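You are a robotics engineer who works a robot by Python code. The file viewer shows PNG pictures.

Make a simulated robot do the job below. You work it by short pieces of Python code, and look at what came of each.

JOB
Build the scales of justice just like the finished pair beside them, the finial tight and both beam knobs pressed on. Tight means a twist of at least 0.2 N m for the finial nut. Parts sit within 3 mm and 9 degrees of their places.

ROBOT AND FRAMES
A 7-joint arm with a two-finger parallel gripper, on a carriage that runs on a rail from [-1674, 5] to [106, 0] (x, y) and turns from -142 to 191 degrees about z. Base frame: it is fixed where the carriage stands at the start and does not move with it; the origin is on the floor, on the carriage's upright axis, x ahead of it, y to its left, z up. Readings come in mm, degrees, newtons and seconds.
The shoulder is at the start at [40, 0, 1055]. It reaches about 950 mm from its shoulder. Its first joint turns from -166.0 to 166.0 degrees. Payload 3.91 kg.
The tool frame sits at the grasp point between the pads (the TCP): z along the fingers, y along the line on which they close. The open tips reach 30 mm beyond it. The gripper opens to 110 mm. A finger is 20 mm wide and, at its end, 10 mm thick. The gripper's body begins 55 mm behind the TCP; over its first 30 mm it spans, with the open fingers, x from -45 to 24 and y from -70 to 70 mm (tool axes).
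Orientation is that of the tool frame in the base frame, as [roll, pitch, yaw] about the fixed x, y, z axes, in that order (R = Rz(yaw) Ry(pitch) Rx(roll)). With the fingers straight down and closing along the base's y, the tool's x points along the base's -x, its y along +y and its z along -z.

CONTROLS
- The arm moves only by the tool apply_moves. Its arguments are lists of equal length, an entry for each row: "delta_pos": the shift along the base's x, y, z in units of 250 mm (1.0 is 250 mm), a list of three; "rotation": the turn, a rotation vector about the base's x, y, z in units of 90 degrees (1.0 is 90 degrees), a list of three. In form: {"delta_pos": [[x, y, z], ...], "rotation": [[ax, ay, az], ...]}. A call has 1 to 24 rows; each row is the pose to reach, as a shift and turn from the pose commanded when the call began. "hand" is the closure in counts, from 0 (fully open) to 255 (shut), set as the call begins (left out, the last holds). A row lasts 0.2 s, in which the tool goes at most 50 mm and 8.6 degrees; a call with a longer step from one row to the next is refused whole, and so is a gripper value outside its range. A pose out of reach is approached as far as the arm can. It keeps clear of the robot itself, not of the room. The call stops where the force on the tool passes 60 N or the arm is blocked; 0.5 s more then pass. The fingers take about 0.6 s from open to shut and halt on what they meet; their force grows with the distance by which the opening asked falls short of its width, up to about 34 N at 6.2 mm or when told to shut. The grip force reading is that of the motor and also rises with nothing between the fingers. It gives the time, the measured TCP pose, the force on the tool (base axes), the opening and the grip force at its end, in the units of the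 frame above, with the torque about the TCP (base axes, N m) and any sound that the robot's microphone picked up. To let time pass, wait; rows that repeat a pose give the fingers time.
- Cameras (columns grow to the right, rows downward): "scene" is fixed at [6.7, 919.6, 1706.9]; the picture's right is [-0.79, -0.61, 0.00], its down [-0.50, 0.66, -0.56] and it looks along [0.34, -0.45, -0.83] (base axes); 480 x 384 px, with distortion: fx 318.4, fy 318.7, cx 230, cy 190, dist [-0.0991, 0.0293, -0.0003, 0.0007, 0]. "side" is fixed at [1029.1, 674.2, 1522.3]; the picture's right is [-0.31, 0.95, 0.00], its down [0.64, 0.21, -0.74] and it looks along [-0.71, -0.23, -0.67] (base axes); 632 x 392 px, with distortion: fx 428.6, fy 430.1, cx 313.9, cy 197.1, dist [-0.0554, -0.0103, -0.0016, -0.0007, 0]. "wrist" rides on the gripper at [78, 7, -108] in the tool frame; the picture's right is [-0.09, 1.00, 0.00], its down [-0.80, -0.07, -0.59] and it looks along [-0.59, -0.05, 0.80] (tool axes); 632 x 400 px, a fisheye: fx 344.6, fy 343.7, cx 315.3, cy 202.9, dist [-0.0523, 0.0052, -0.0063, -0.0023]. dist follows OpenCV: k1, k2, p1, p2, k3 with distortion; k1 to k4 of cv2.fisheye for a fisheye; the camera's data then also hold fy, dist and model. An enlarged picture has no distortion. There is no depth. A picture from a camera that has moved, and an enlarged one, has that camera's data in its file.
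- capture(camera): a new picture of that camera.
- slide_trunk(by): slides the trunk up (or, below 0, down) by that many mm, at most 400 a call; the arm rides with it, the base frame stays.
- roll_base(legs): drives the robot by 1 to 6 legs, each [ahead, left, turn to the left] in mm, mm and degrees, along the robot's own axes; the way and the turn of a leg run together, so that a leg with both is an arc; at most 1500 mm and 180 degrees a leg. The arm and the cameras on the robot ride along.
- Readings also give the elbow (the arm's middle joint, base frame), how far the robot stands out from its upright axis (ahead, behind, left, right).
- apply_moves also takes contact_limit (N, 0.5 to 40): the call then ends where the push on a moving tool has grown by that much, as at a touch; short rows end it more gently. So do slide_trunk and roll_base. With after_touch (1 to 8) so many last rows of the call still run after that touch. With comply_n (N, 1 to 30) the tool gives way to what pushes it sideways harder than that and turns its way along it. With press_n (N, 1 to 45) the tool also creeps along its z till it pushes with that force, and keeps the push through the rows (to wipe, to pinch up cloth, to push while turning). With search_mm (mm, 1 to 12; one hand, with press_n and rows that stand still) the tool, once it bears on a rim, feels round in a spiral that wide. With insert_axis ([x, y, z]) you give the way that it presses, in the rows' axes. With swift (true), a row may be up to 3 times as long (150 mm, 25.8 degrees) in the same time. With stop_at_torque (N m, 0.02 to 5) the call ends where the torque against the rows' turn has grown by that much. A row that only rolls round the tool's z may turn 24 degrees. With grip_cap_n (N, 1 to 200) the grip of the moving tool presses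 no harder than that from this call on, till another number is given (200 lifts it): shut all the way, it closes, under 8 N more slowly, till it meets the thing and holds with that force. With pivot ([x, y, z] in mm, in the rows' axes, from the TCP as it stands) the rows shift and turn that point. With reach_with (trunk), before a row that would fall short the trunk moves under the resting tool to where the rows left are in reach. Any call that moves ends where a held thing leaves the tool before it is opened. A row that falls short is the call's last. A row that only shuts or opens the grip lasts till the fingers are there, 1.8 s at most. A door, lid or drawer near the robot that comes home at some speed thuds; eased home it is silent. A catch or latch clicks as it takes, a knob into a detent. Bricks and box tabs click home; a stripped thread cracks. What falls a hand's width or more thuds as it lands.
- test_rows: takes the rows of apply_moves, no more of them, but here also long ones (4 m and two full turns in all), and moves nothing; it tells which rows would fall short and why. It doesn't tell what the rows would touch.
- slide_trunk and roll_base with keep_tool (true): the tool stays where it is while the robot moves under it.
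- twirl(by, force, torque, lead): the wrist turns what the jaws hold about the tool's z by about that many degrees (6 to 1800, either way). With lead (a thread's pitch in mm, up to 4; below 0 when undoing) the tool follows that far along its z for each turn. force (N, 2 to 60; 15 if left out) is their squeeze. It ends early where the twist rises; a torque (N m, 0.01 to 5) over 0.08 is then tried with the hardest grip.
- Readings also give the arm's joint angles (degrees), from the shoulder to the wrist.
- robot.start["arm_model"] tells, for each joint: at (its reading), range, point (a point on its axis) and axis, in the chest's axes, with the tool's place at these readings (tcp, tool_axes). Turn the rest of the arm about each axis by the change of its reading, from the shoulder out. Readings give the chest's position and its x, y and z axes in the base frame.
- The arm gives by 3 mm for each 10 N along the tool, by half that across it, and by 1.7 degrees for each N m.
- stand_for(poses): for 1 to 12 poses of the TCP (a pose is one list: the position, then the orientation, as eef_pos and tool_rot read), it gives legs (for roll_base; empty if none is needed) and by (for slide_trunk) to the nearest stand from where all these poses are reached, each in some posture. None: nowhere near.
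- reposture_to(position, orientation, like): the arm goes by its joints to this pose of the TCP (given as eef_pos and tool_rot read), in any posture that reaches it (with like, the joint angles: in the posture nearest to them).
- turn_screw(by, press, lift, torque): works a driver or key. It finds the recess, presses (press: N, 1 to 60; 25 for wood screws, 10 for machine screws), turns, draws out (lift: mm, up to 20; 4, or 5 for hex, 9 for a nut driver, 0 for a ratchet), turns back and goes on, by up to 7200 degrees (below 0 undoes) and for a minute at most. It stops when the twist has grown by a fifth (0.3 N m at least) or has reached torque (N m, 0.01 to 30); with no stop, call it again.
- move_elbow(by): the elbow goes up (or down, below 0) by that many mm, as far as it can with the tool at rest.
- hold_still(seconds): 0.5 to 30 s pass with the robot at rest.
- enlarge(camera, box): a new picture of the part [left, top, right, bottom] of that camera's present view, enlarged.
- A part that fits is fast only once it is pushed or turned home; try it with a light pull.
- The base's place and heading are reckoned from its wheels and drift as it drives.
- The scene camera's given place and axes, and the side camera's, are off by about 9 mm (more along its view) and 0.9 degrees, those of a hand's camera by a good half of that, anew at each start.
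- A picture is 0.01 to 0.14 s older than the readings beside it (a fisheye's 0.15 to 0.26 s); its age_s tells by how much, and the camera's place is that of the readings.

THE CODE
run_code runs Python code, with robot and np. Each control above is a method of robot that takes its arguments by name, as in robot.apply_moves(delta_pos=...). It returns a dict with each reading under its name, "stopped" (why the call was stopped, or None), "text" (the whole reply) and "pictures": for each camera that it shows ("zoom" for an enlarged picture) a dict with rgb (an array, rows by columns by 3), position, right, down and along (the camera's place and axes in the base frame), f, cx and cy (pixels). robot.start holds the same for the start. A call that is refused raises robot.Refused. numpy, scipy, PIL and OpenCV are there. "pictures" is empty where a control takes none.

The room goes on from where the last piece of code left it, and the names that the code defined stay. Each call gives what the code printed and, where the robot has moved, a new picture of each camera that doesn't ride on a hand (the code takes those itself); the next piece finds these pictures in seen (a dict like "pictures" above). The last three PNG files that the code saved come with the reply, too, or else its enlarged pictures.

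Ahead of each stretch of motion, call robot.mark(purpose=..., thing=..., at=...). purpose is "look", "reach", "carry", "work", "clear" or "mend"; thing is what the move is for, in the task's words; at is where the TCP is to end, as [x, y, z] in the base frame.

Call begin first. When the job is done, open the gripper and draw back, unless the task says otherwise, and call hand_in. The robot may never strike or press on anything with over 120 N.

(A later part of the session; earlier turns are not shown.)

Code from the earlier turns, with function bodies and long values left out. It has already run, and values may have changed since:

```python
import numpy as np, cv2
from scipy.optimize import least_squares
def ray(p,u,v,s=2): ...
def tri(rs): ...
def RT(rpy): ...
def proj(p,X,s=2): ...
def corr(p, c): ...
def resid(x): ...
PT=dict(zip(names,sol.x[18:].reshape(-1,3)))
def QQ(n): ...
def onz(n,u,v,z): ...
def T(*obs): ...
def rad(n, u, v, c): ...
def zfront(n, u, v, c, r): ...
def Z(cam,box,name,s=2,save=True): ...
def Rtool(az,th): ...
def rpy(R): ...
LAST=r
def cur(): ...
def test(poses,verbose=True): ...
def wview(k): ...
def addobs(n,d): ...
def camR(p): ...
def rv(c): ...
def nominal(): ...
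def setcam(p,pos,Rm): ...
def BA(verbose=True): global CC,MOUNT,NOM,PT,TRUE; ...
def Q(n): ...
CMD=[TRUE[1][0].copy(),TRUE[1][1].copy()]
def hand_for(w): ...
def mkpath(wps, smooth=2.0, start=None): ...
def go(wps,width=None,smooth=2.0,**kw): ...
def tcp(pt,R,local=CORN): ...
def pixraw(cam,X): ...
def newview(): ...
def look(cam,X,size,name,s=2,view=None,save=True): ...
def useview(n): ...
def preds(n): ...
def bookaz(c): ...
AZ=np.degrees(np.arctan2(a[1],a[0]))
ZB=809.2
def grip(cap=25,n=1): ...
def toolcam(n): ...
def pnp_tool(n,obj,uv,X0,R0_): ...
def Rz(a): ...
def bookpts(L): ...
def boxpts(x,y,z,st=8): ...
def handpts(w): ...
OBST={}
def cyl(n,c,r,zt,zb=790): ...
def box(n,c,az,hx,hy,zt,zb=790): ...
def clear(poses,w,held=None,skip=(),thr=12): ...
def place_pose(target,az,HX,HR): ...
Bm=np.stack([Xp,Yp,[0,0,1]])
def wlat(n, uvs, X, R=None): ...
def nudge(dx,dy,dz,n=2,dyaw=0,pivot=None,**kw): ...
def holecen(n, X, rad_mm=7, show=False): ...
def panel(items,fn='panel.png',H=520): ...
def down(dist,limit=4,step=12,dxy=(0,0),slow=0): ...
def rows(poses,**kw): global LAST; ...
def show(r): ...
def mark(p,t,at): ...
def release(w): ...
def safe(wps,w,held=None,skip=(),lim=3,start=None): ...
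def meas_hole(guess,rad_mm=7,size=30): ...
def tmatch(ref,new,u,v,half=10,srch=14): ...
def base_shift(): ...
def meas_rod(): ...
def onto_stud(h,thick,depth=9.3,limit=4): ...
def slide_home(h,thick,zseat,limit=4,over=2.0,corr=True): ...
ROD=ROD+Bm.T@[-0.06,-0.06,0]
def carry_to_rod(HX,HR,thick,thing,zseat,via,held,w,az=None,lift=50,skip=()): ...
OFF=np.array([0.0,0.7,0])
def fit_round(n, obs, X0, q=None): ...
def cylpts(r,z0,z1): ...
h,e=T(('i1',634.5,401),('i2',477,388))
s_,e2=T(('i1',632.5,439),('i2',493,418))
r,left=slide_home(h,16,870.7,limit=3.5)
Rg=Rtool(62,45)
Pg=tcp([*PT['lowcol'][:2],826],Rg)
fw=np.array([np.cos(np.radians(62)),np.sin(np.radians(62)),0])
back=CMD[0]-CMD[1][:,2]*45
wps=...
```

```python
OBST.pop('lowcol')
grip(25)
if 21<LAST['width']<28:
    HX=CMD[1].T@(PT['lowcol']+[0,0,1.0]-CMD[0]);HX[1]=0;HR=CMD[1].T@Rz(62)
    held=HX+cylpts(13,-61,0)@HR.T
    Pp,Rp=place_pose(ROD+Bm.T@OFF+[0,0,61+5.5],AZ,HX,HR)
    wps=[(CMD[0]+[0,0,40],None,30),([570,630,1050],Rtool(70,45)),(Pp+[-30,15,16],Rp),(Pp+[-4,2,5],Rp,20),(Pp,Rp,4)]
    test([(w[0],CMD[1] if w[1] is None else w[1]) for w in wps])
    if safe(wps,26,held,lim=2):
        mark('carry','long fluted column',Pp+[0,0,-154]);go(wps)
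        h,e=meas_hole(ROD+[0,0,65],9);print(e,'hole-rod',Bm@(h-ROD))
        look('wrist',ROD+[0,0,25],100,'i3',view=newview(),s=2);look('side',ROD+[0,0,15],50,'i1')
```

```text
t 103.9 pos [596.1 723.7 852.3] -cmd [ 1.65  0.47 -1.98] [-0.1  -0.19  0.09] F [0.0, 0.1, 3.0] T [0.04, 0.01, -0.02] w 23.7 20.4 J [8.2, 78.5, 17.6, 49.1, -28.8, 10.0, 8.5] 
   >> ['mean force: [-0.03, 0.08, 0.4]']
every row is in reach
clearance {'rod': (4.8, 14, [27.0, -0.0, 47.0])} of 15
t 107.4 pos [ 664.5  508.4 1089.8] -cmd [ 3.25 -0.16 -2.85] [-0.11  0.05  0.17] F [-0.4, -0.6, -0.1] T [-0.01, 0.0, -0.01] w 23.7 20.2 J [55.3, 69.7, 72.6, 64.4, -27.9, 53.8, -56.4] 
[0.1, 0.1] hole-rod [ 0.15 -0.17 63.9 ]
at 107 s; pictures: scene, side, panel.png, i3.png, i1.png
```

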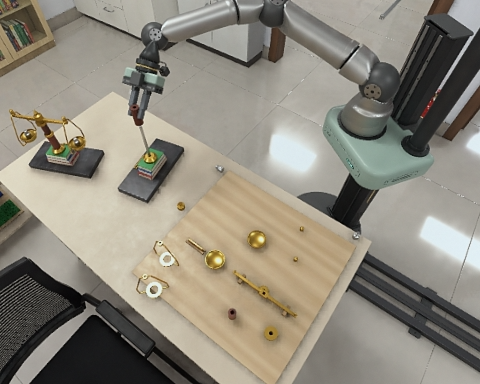

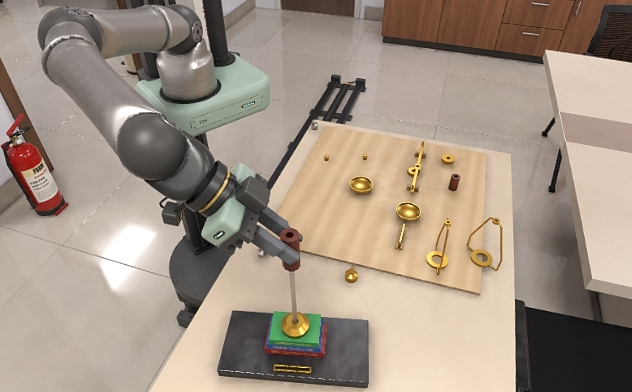

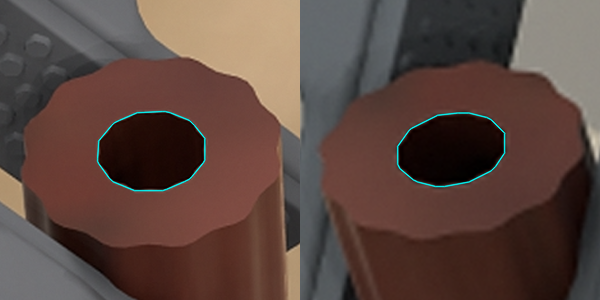

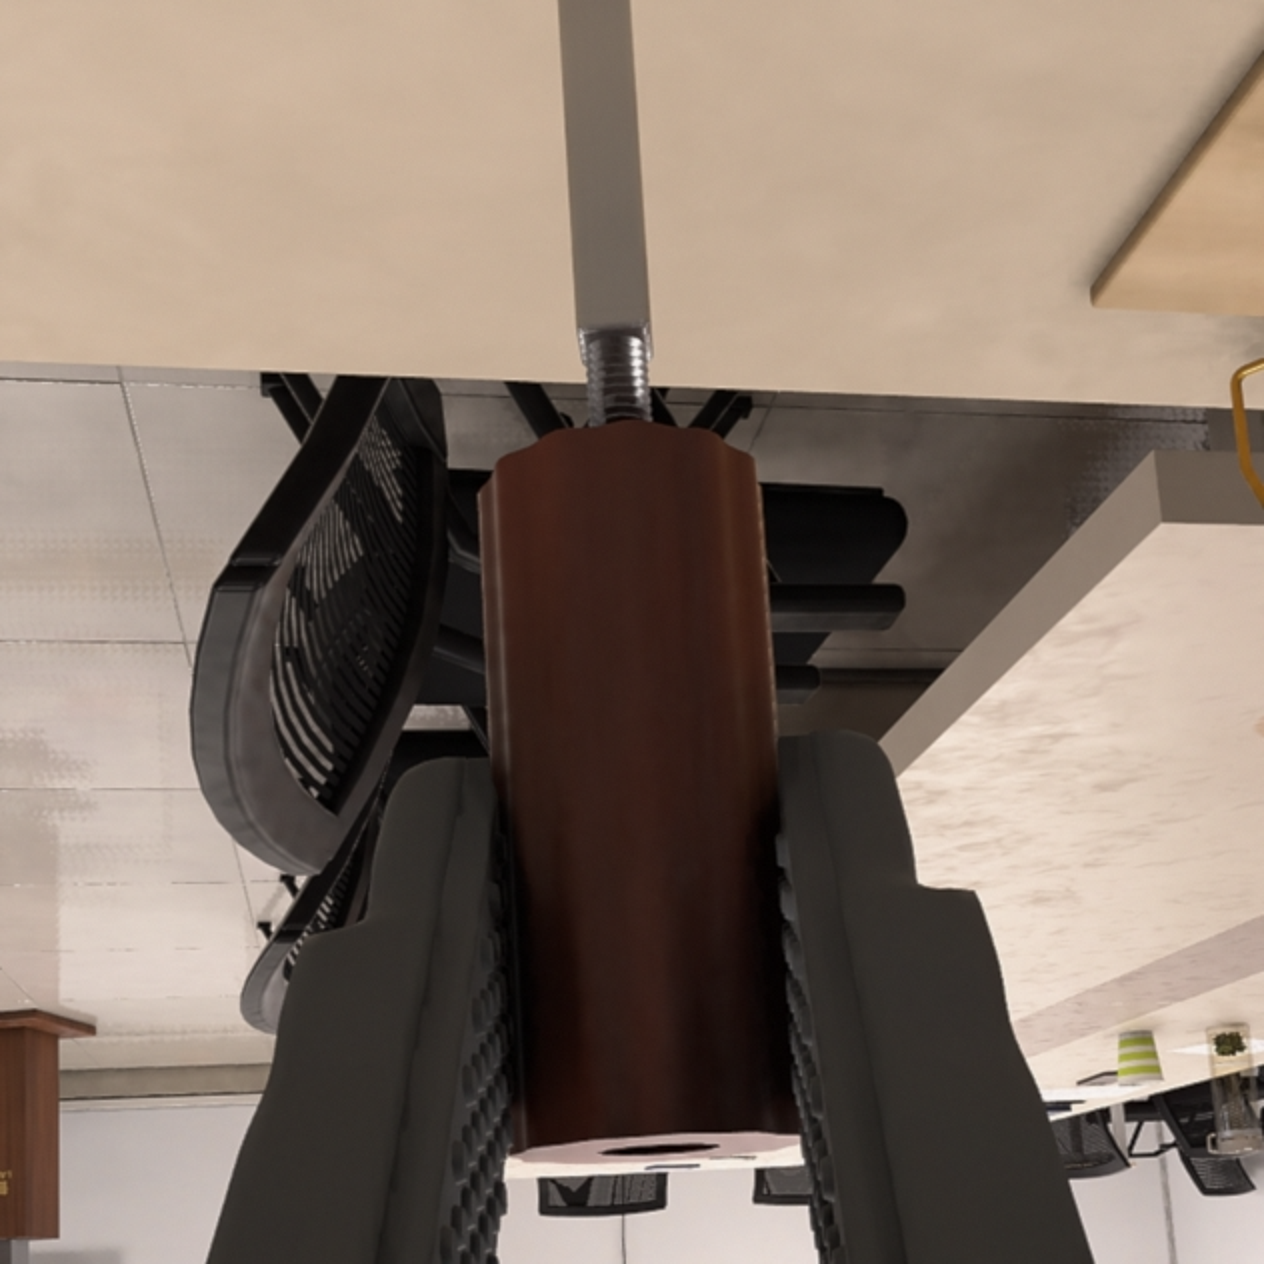

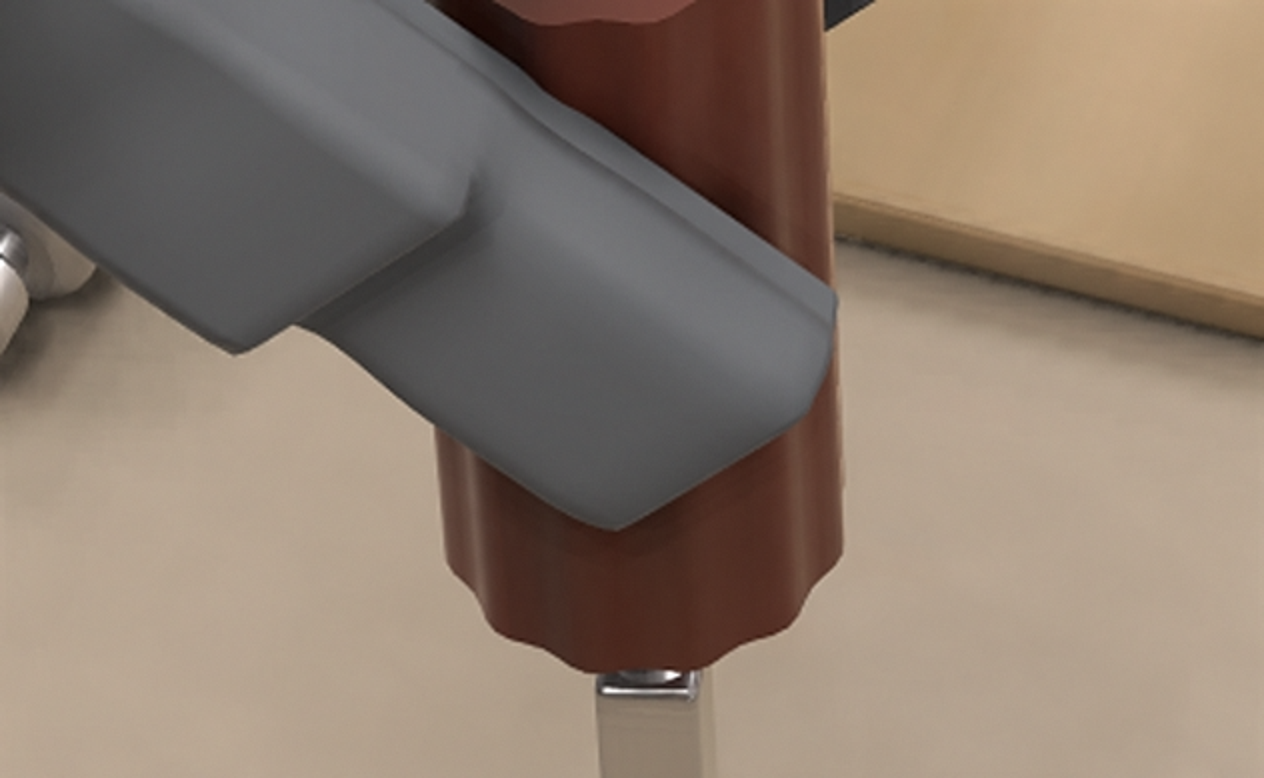

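```python
a,b=rad('i1',442,510,ROD),rad('i1',844,510,ROD);print(a,b,'y offset of lower end',(b[0]-a[0])/2)
print('wrist',wlat('i3',[(594.5,0),(613,325)],CMD[0]+CMD[1]@HX),wlat('i3',[(621,500),(652,1100)],CMD[0]+CMD[1]@HX))
r=onto_stud(h,61,depth=9.3)
h,e=meas_hole(ROD+[0,0,52],9);print(e,'hole-rod',Bm@(h-ROD))
if not r['stopped'] and np.abs(Bm@(h-ROD))[:2].max()<1.2:
    r,left=slide_home(h,61,886.7,limit=4)
    if left>5: h,e=meas_hole(h-[0,0,3],9);print(e,'hole-rod',Bm@(h-ROD));look('side',ROD+[0,0,5],50,'i1');look('wrist',ROD+[0,0,10],100,'i3',view=newview(),s=2)
    else: look('side',ROD+[0,0,-120],110,'i1',s=1);
```

```text
(12.94, 1040.0) (13.03, 1037.1) y offset of lower end 0.04499999999999993
wrist (-0.1521737818884365, np.float64(-0.27901886619794763)) (-0.6261465771182705, np.float64(-0.5511437654296331))
t 108.6 pos [ 662.1  510.5 1077.5] -cmd [ 1.03  1.8  -2.95] [-0.11  0.05  0.17] F [0.2, -1.1, -0.4] T [0.0, 0.05, 0.01] w 23.7 20.4 J [55.3, 70.4, 72.1, 65.0, -28.1, 52.7, -56.7] 
[0.1, 0.1] hole-rod [-0.27  0.82 52.31]
t 116.1 pos [663.6 507.3 938. ] -cmd [ 2.09 -0.66 -2.95] [-0.11  0.05  0.17] F [0.1, 1.0, -0.1] T [-0.04, -0.02, -0.01] w 23.7 20.3 J [54.9, 81.9, 67.9, 66.3, -32.3, 43.8, -62.4] STOP stopped in row 17: the force on the tool changed by as much as was asked; the commanded pose now lies on the row's line, as far along as the tool got
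height over seat 0.45
at 116 s; pictures: scene, side, panel.png, i1.png
```

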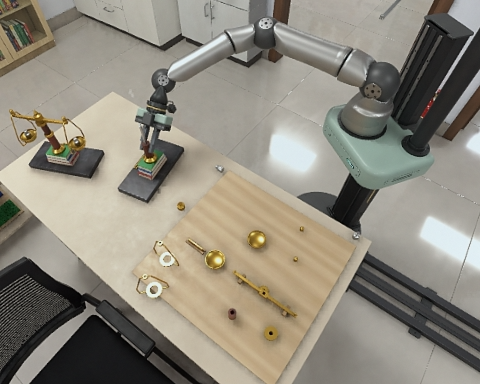

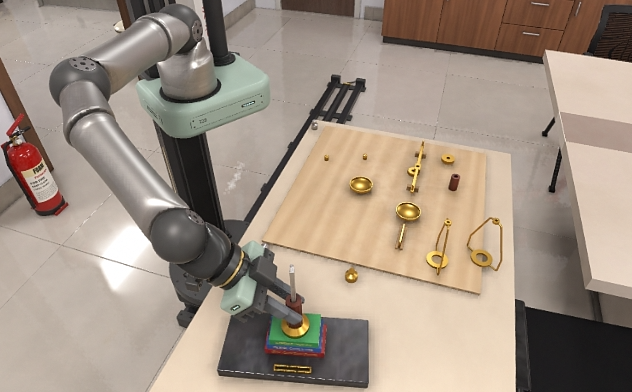

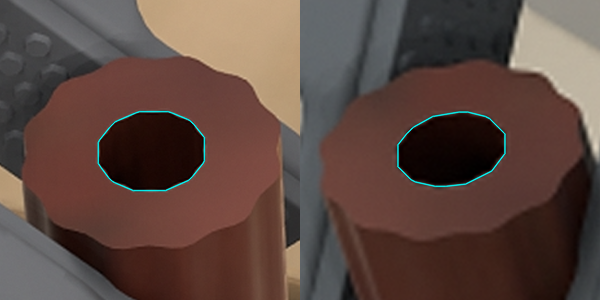

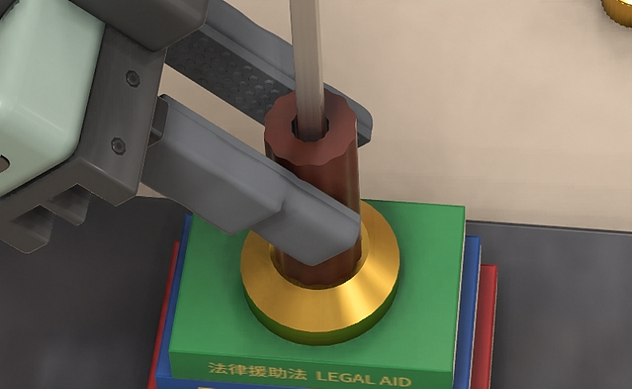

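```python
c=np.array([100,650,818.])
look('side',c,60,'i1');look('scene',c,70,'i2')
for n in('i1','i2'): print(proj(Q(n),[PT['beam_hole'],c]).round())
print(PT['beam_hole'],PT['pin1'],PT['pin2'],PT['upcol'],PT['cap'])
```

```text
[[788. 260.]
 [635. 394.]]
[[488. 457.]
 [484. 371.]]
[ 93.83 660.59 830.9 ] [193.52 660.02 845.17] [ -5.77 660.89 845.18] [130.27 757.85 848.59] [ 20.71 735.44 822.77]
at 116 s; pictures: i1.png, i2.png
```

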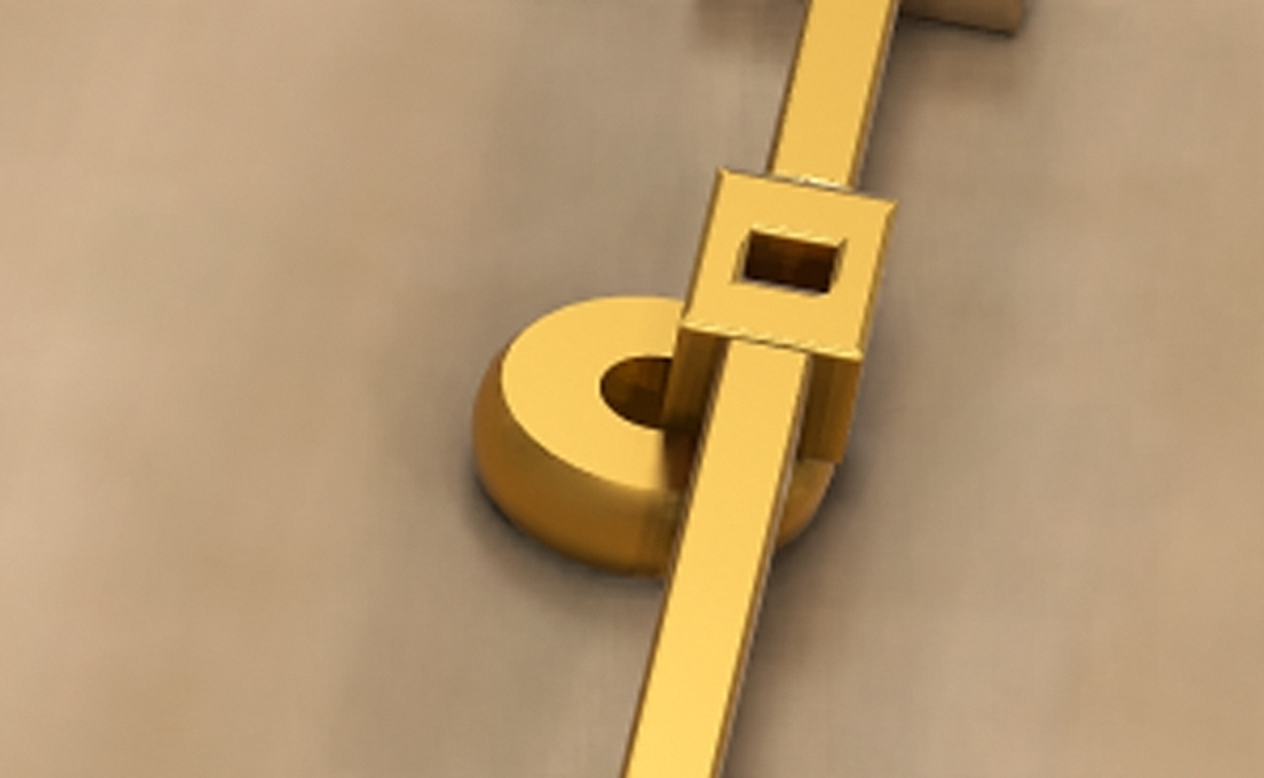

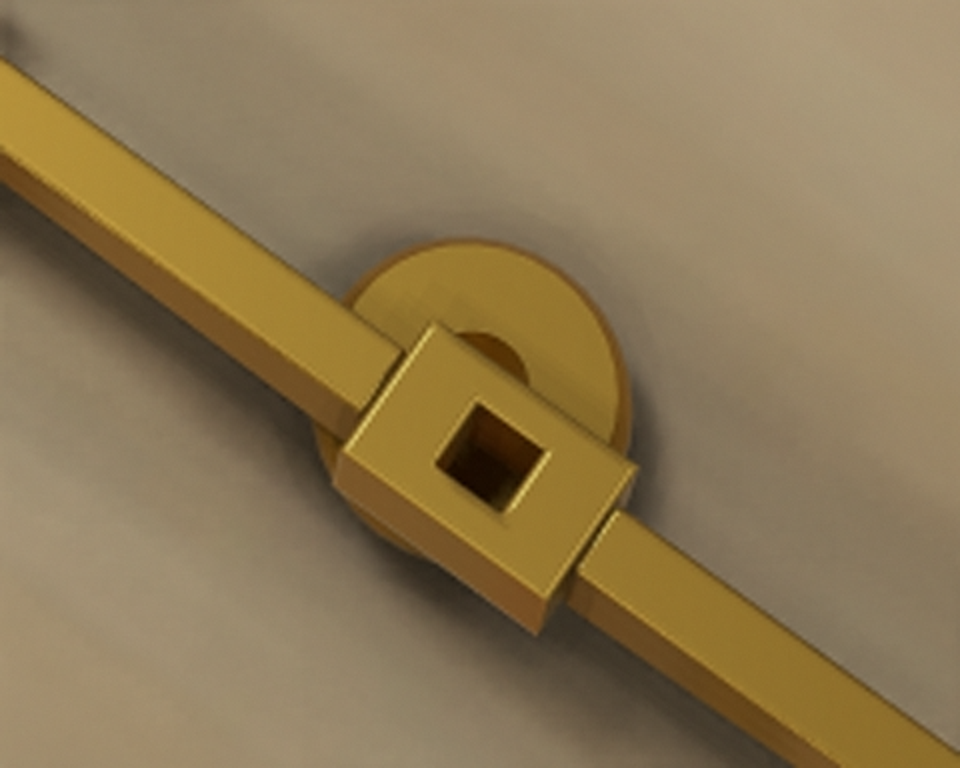

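```python
def cdist(q,u,v,X,r):
    c,d=ray(q,u,v);t=(X[2]-c[2])/d[2];return np.linalg.norm((c+d*t-X)[:2])-r
top=[('i1',501,378),('i1',527,327),('i1',580,303),('i1',650,297),('i1',530,440),('i1',580,473),('i1',640,490),('i2',467,245),('i2',400,264),('i2',355,307),('i2',540,265),('i2',595,320),('i2',617,385),('i2',612,440)]
hole=[('i1',600,387),('i1',625,363),('i1',668,357),('i1',620,413),('i1',660,429),('i2',473,332),('i2',508,345),('i2',528,378)]
s=least_squares(lambda x:[cdist(Q(n),u,v,x[:3],x[3]) for n,u,v in top]+[cdist(Q(n),u,v,x[:3],5.3) for n,u,v in hole],[100,652,817,13.5]);print(s.x,np.round(s.fun,2))
RING=s.x[:3];print('outer',rad('i1',473,425,RING),rad('i2',632,405,RING),rad('i2',315,430,RING))
print('hub',[T(('i1',*a),('i2',*b)) for a,b in[((720,168),(638,467)),((897,202),(546,601)),((863,360),(342,452)),((680,323),(433,320))]])
print('hub bottom',T(('i1',838,462),('i2',332,484)))
print('arm',onz('i1',728,341,830.5),onz('i1',808,353,830.5))
```

```text
[ 99.73 652.16 818.37  14.03] [-0.15 -0.03 -0.1  -0.07  0.12  0.28  0.15  0.11 -0.1  -0.2   0.09 -0.06 -0.05  0.01 -0.06 -0.32  0.17 -0.45 -0.22  0.25  0.25  0.11]
outer (15.48, 811.7) (14.84, 831.0) (14.16, 792.3)
hub [(array([ 81.81, 652.93, 830.64]), [0.2, 0.2]), (array([ 81.93, 668.63, 830.45]), [0.1, 0.1]), (array([105.38, 668.6 , 830.32]), [0.1, 0.1]), (array([105.36, 652.78, 830.65]), [0.0, 0.0])]
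hub bottom (array([105.65, 668.37, 819.03]), [0.0, 0.0])
arm [106.5  657.17 830.5 ] [106.13 664.04 830.5 ]
at 116 s; pictures: none, as the robot has not moved
```

```python
cyl('stack2',ROD,13,948);OBST.pop('beam');box('beam',[93.8,660.6],-0.25,106,3.6,831);box('hub',[93.6,660.7],0,12,8,831);cyl('pin1',PT['pin1'],3,846);cyl('pin2',PT['pin2'],3,846)
Rg=Rtool(96,0);fw=np.array([np.cos(np.radians(96)),np.sin(np.radians(96)),0])
PgR=tcp([*RING[:2],ZB+1.3],Rg,[-10,0,30])+fw*1.0;Pg=PgR-fw*3.5
back=CMD[0]-CMD[1][:,2]*45
wps=[(back,None,25),(back+[-90,-15,0],Rtool(101,38)),(Pg+[25,-25,70],Rg),(Pg+[0,-6,32],Rg,30),(Pg+[0,-1,5],Rg,18),(Pg,Rg,4)]
test([(w[0],CMD[1] if w[1] is None else w[1]) for w in wps])
if safe(wps,40,skip=('base','books','stack','stack2')):
    mark('clear','long fluted column',back);release(40)
    mark('reach','brass ring',PgR);go(wps)
    look('wrist',RING,70,'p',view=newview(),s=2);print(proj(Q('p'),[RING],2));meas_rod()
    look('side',RING,60,'i1');look('scene',RING,70,'i2')
    for n in('i1','i2'): print(proj(Q(n),CMD[0]+np.array([[10,20,30],[-10,20,30],[10,-20,30],[-10,-20,30]])@CMD[1].T).round())
```

```text
every row is in reach
clearance {'rod': (9.4, 2, [-10.0, -20.0, 30.0]), 'beam': (3.5, 20, [-10.0, -35.0, 10.0]), 'hub': (5.3, 20, [-10.0, 20.0, 10.0])} of 21
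t 116.7 pos [663.6 507.3 938. ] -cmd [ 2.09 -0.66 -2.95] [-0.11  0.05  0.17] F [0.2, -0.1, 0.0] T [0.01, -0.02, -0.03] w 40.8 0.0 J [54.9, 81.9, 67.9, 66.3, -32.3, 43.8, -62.4] 
   >> ['mean force: [-0.21, 0.38, 0.51]']
t 121.2 pos [103.  640.5 838.6] -cmd [ 1.97  0.77 -1.9 ] [0.09 0.11 0.1 ] F [0.3, -1.0, 2.2] T [-0.05, -0.04, -0.01] w 40.8 0.1 J [-19.9, 63.3, 26.9, 80.2, -34.8, 44.8, 18.6] 
[[631.26 638.23]]
rod [ 658.34  521.75 1035.34] [0.1, 0.1] 0.99 1.0 moved [-0. -0. -0.]
[[371. 297.]
 [596. 324.]
 [349. 571.]
 [580. 600.]]
[[752. 321.]
 [661. 496.]
 [394. 117.]
 [301. 288.]]
at 121 s; pictures: scene, side, p.png, i1.png, i2.png
```

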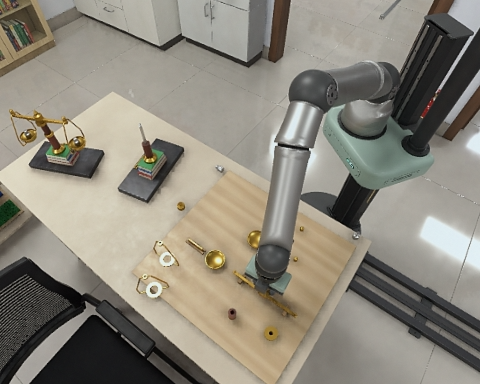

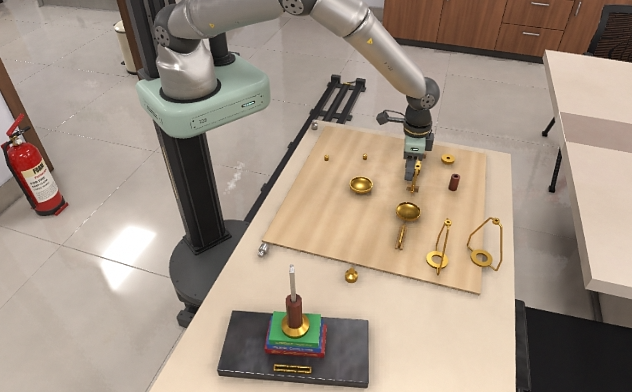

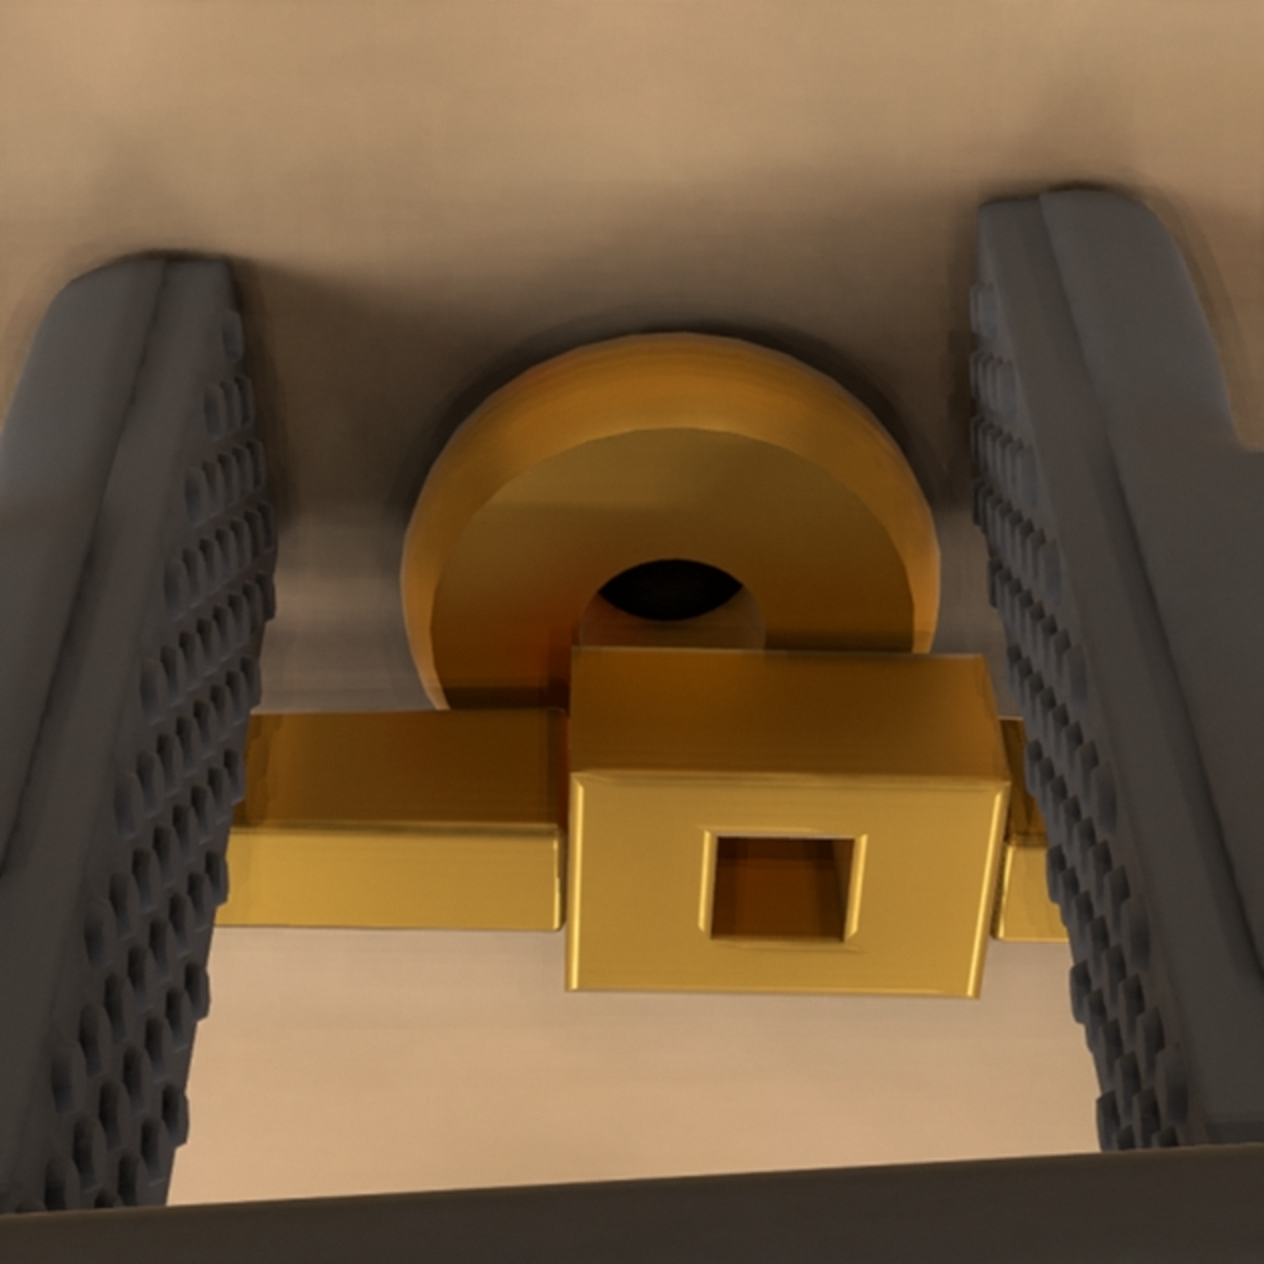

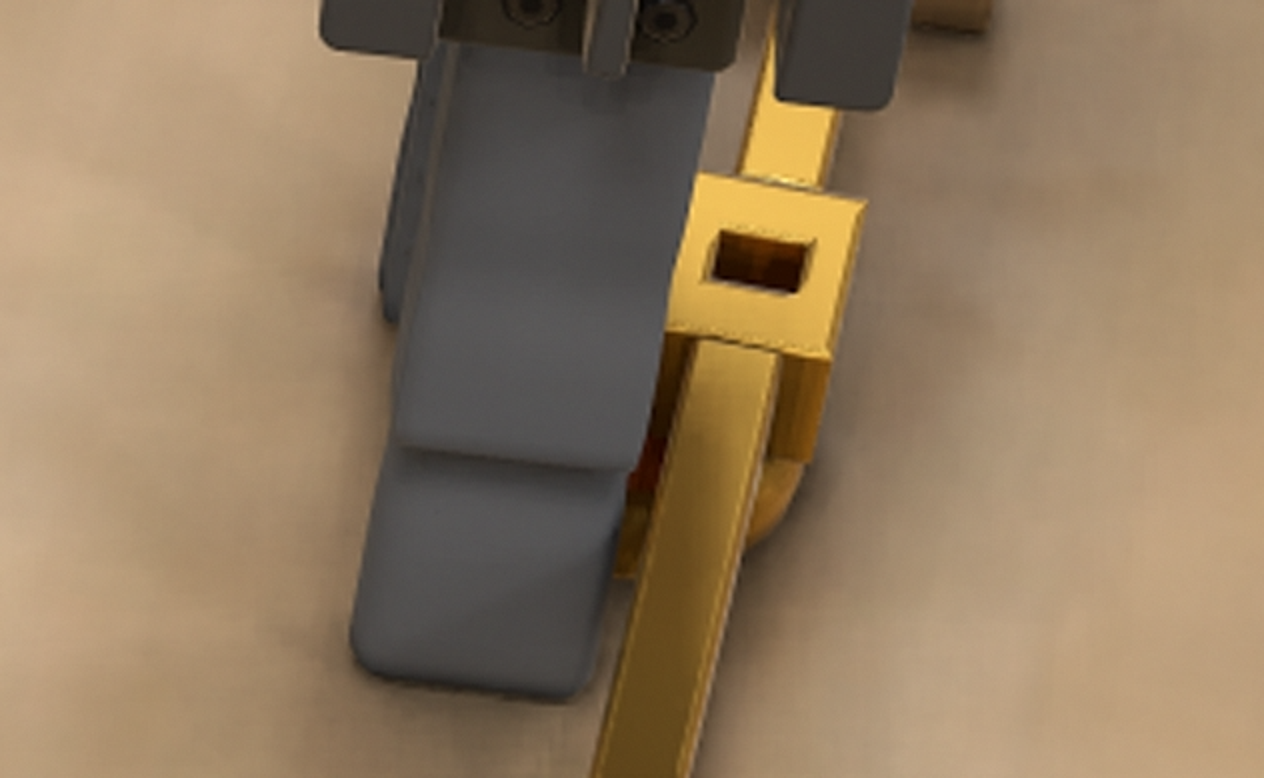

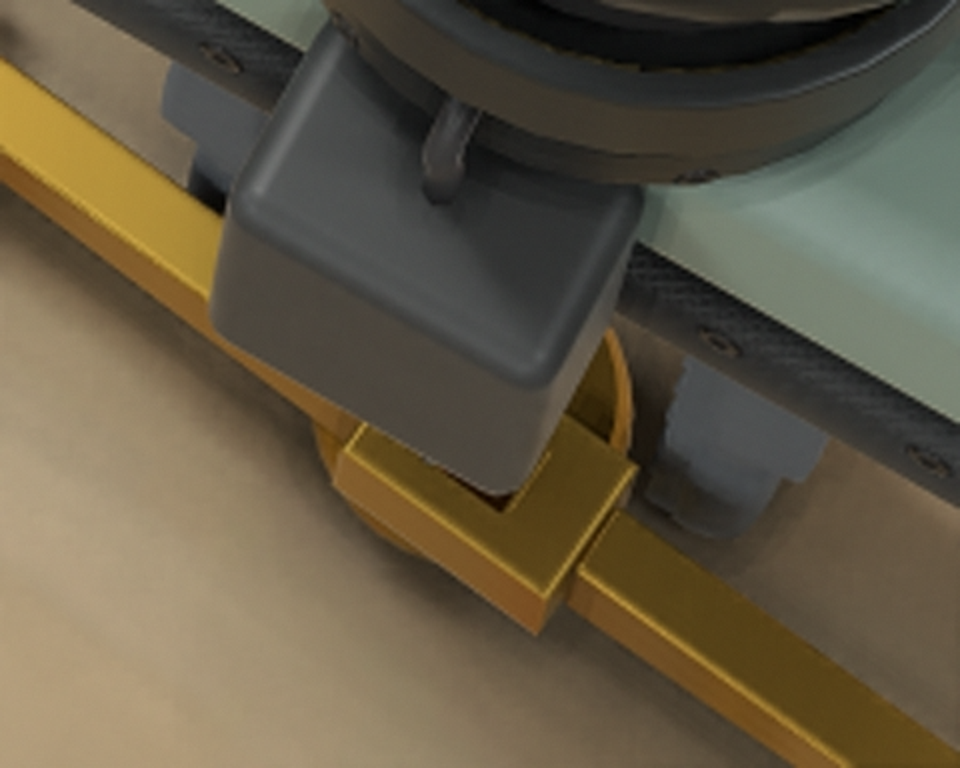

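```python
def tool_off(n,pts):
    q=Q(n);X=np.array([p[0] for p in pts],float);uv=np.array([p[1] for p in pts],float)
    s=least_squares(lambda x:(proj(q,X-x)-uv).ravel(),np.zeros(3));print('true-CMD',s.x,'res',np.round(s.fun,1));return s.x
d=tool_off('p',[(PT['beam_hole'],(781,888)),([81.8,652.9,830.6],(1009,779)),([81.9,668.6,830.6],(980,998)),([105.4,668.6,830.6],(565,991)),([105.4,652.8,830.6],(570,771)),(RING,(672,636)),([105.4,652.8,819],(572,646)),([81.8,652.9,819],(985,655))])
q=Q('p');print(proj(q,CMD[0]+np.array([[10,20.4,30],[-10,20.4,30],[10,-20.4,30],[-10,-20.4,30]])@CMD[1].T).round())
```

```text
true-CMD [ 2.26  1.5  -1.52] res [-2.8  1.8  1.5  1.2 -1.8 -0.8  1.4 -0.2  0.9  0.4 -0.  -3.3  0.2  0.6  0.7  0.1]
[[970. 196.]
 [970. 504.]
 [233. 252.]
 [287. 552.]]
at 121 s; pictures: none, as the robot has not moved
```

```python
CMD[0]=CMD[0]+d;DCORR=d.copy()
P=PgR+fw*0.3
rows([(CMD[0]+[0,0,1.2],CMD[1]),(P,CMD[1])])
grip(20)
look('wrist',RING,70,'p',view=newview(),s=2);
```

```text
t 122.0 pos [ 99.7 642.9 839.3] -cmd [-0.94 -0.61 -1.2 ] [-0.02  0.2   0.1 ] F [1.3, -0.1, -0.1] T [-0.04, 0.0, -0.02] w 40.8 0.0 J [-20.2, 63.4, 27.0, 79.7, -34.7, 45.2, 18.6] 
t 122.9 pos [ 99.8 642.9 839.2] -cmd [-0.84 -0.61 -1.3 ] [-0.01  0.1   0.1 ] F [-0.1, -1.0, -0.6] T [0.03, -0.02, -0.03] w 25.3 19.3 J [-20.2, 63.4, 27.0, 79.7, -34.7, 45.2, 18.6] 
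   >> ['mean force: [0.04, 0.15, 0.19]']
at 123 s; pictures: scene, side, p.png
```

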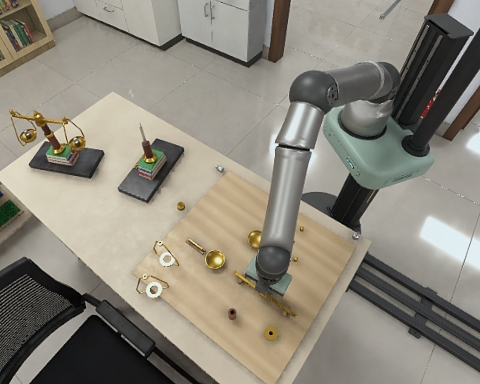

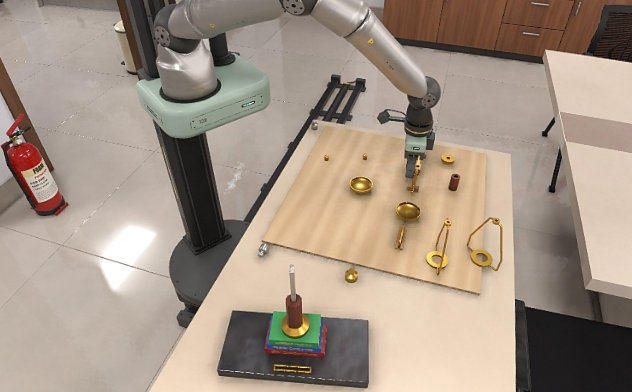

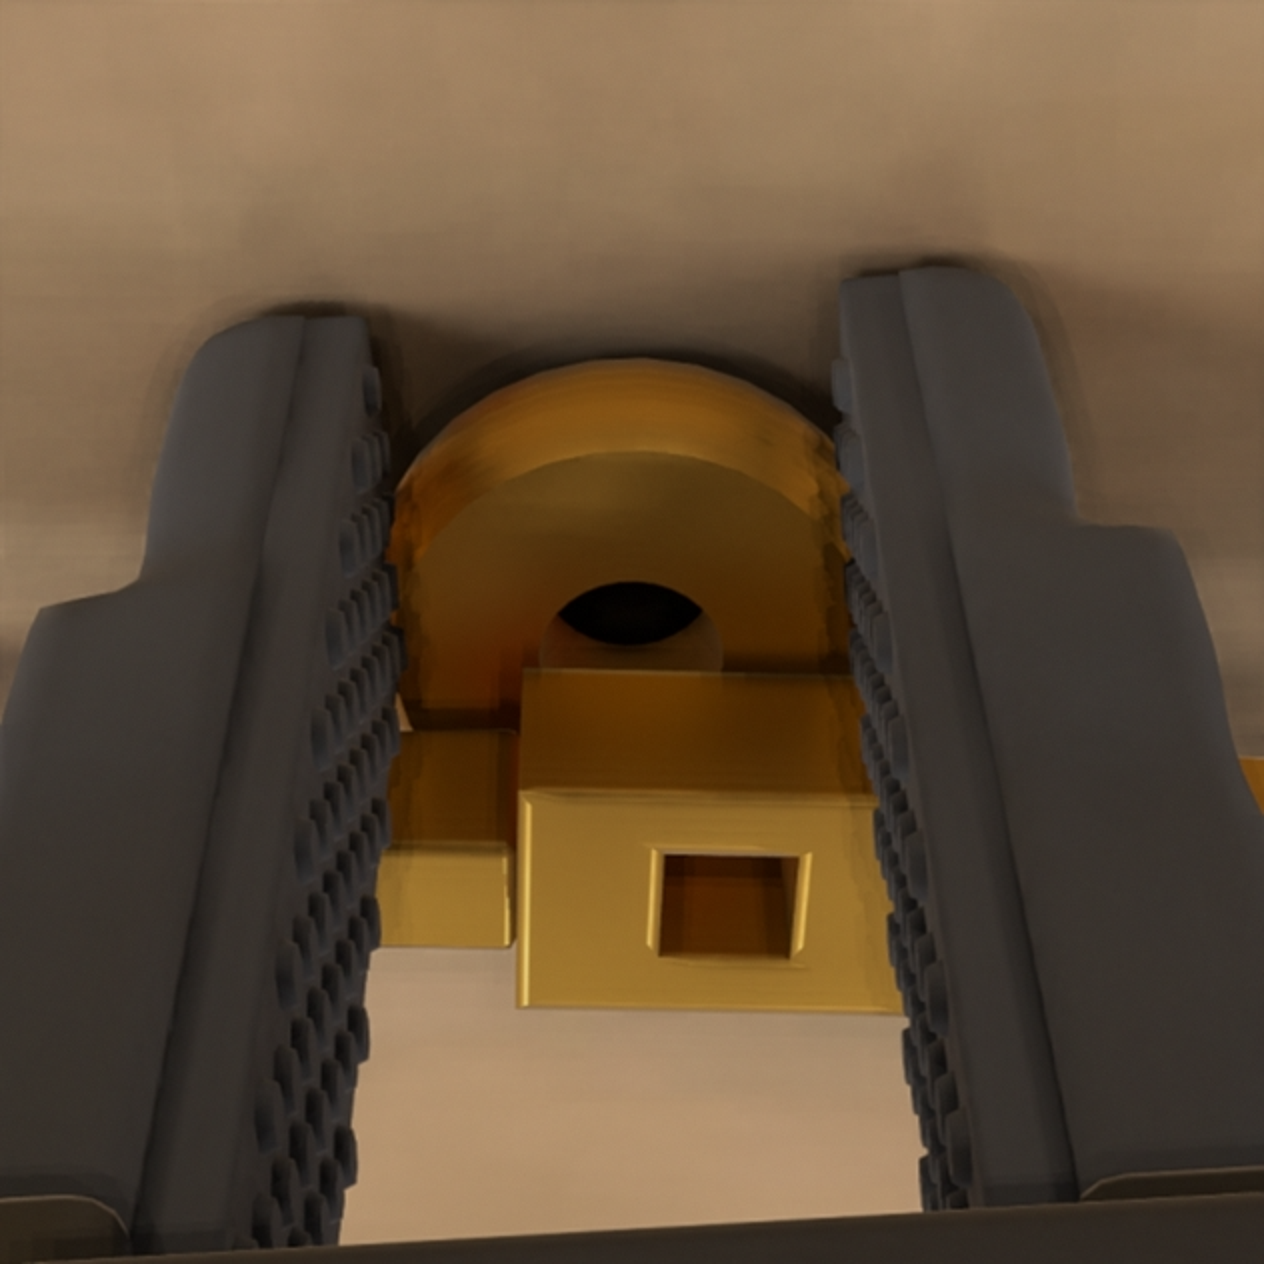

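```python
HX=CMD[1].T@(RING-CMD[0]);HX[1]=0;HR=CMD[1].T@Rz(96);print(HX)
mark('carry','brass ring',[ROD[0],ROD[1],982])
go([(CMD[0]+[0,-21,0],None,7)],smooth=1.5)
look('wrist',CMD[0]+CMD[1]@HX,70,'p',view=newview(),s=2);print(proj(Q('p'),[CMD[0]+CMD[1]@HX,PT['beam_hole']]))
```

```text
[-8.7   0.   22.13]
t 124.2 pos [ 99.1 621.7 839.4] -cmd [-1.54 -0.81 -1.1 ] [-0.01  0.1   0.1 ] F [0.1, 0.4, -0.9] T [0.0, 0.01, -0.01] w 25.3 19.0 J [-19.8, 61.1, 26.3, 85.1, -35.1, 42.1, 20.4] 
[[ 626.9   644.03]
 [ 712.3  1163.93]]
at 124 s; pictures: scene, side, p.png
```

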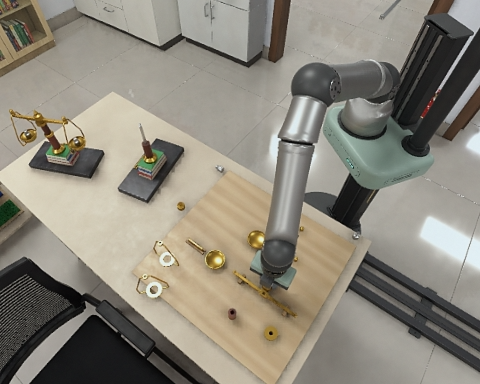

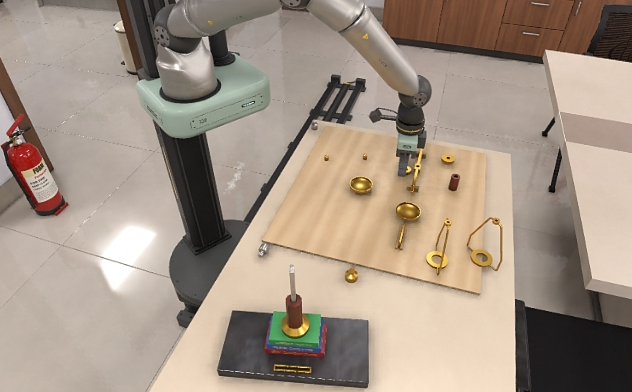

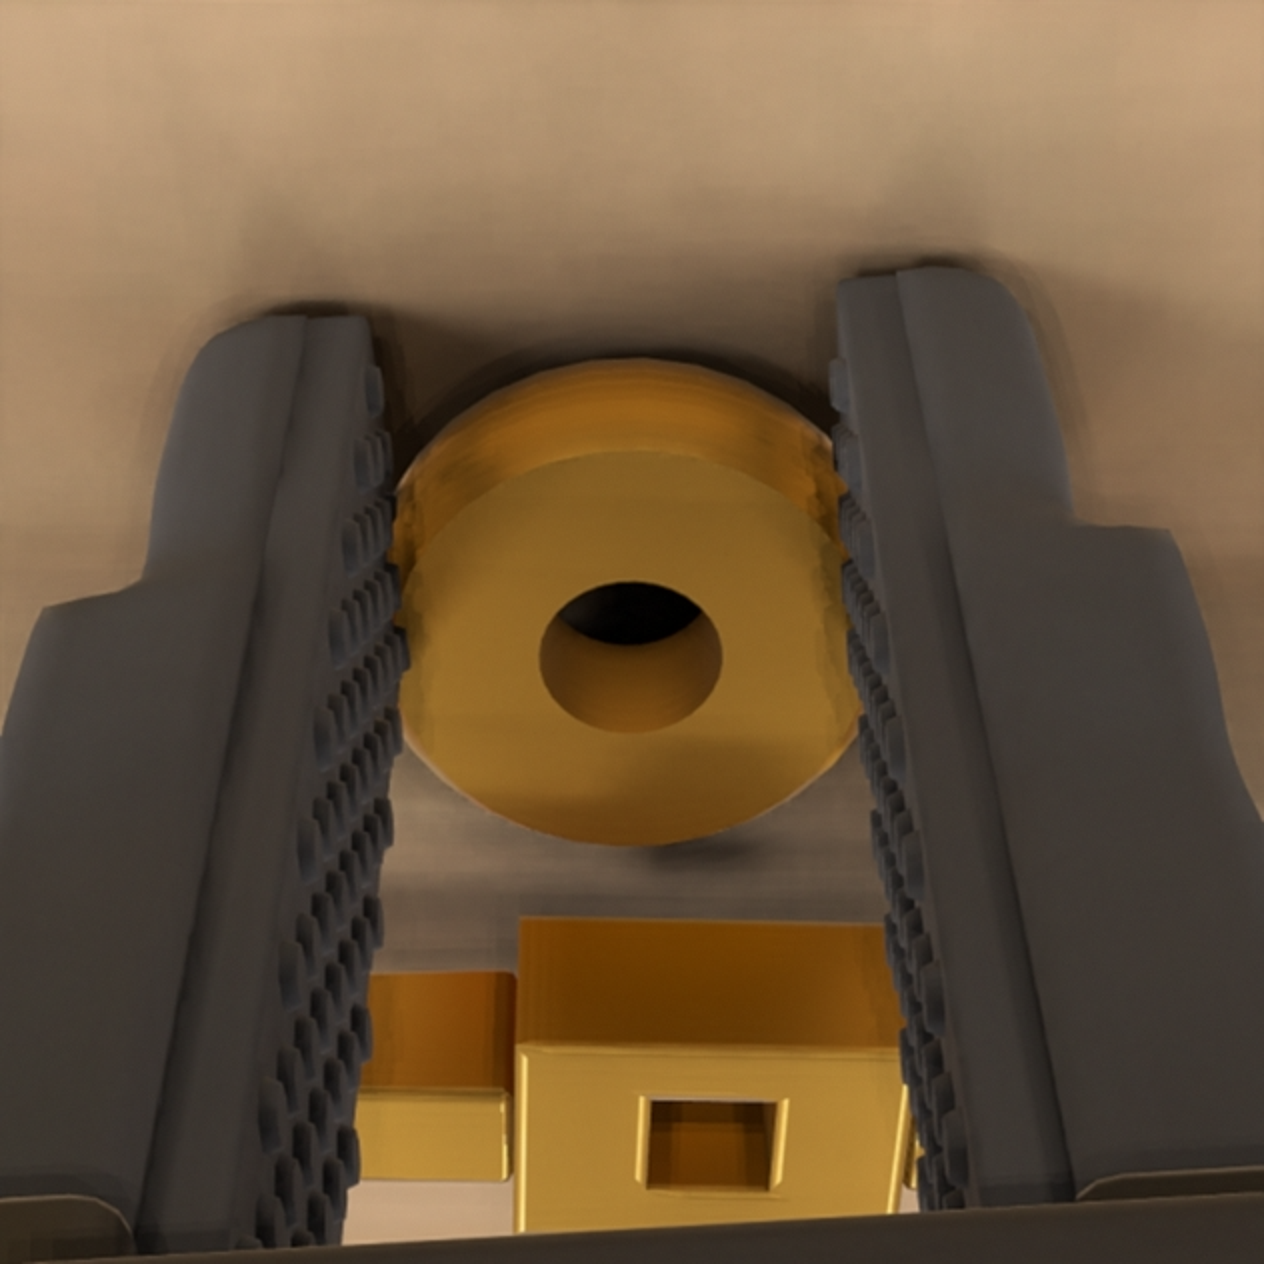

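```python
X=fit_round('p',[('c',631,657,0),('s',539,657,5.3),('s',722,657,5.3),('e',631,451,14,0),('e',631,845,14,0)],CMD[0]+CMD[1]@HX);print(CMD[1].T@(X-CMD[0]))
HX=np.array([-9.2,0.1,21.6])
held=HX+cylpts(15.5,-9,0)@HR.T
Pp,Rp=place_pose(ROD+[0,0,9+6.0]+DCORR*0.7,85,HX,HR)
wps=[(CMD[0]+[0,-5,50],None,25),([330,540,1040],Rtool(90,0)),(Pp+[-35,-8,12],Rp),(Pp+[-4,-1,4],Rp,20),(Pp,Rp,4)]
test([(w[0],CMD[1] if w[1] is None else w[1]) for w in wps])
if safe(wps,26,held,lim=2):
    go(wps)
    h,e=meas_hole(ROD+[0,0,15],9);print(e,'hole-rod',Bm@(h-ROD))
    look('wrist',ROD+[0,0,8],70,'i3',view=newview(),s=1)
```

```text
fit res [-0.05  0.02  0.02  0.08  0.06  0.06  0.01]
[-10.7    0.08  23.65]
every row is in reach
clearance {'rod': (4.3, 20, [-9.0, 0.0, 31.0]), 'beam': (10.5, 0, [-25.0, 0.0, 31.0]), 'hub': (6.2, 0, [-25.0, 0.0, 31.0])} of 21
t 128.9 pos [ 658.1  511.4 1069.4] -cmd [-1.08 -2.15 -1.48] [ 0.1  -0.01  0.1 ] F [0.2, 0.7, -0.3] T [0.02, 0.02, 0.01] w 25.3 19.5 J [21.9, 63.8, 28.8, 35.2, -25.7, 84.6, -35.0] 
[0.2, 0.2] hole-rod [-0.85  0.11 21.97]
at 129 s; pictures: scene, side, panel.png, i3.png
```

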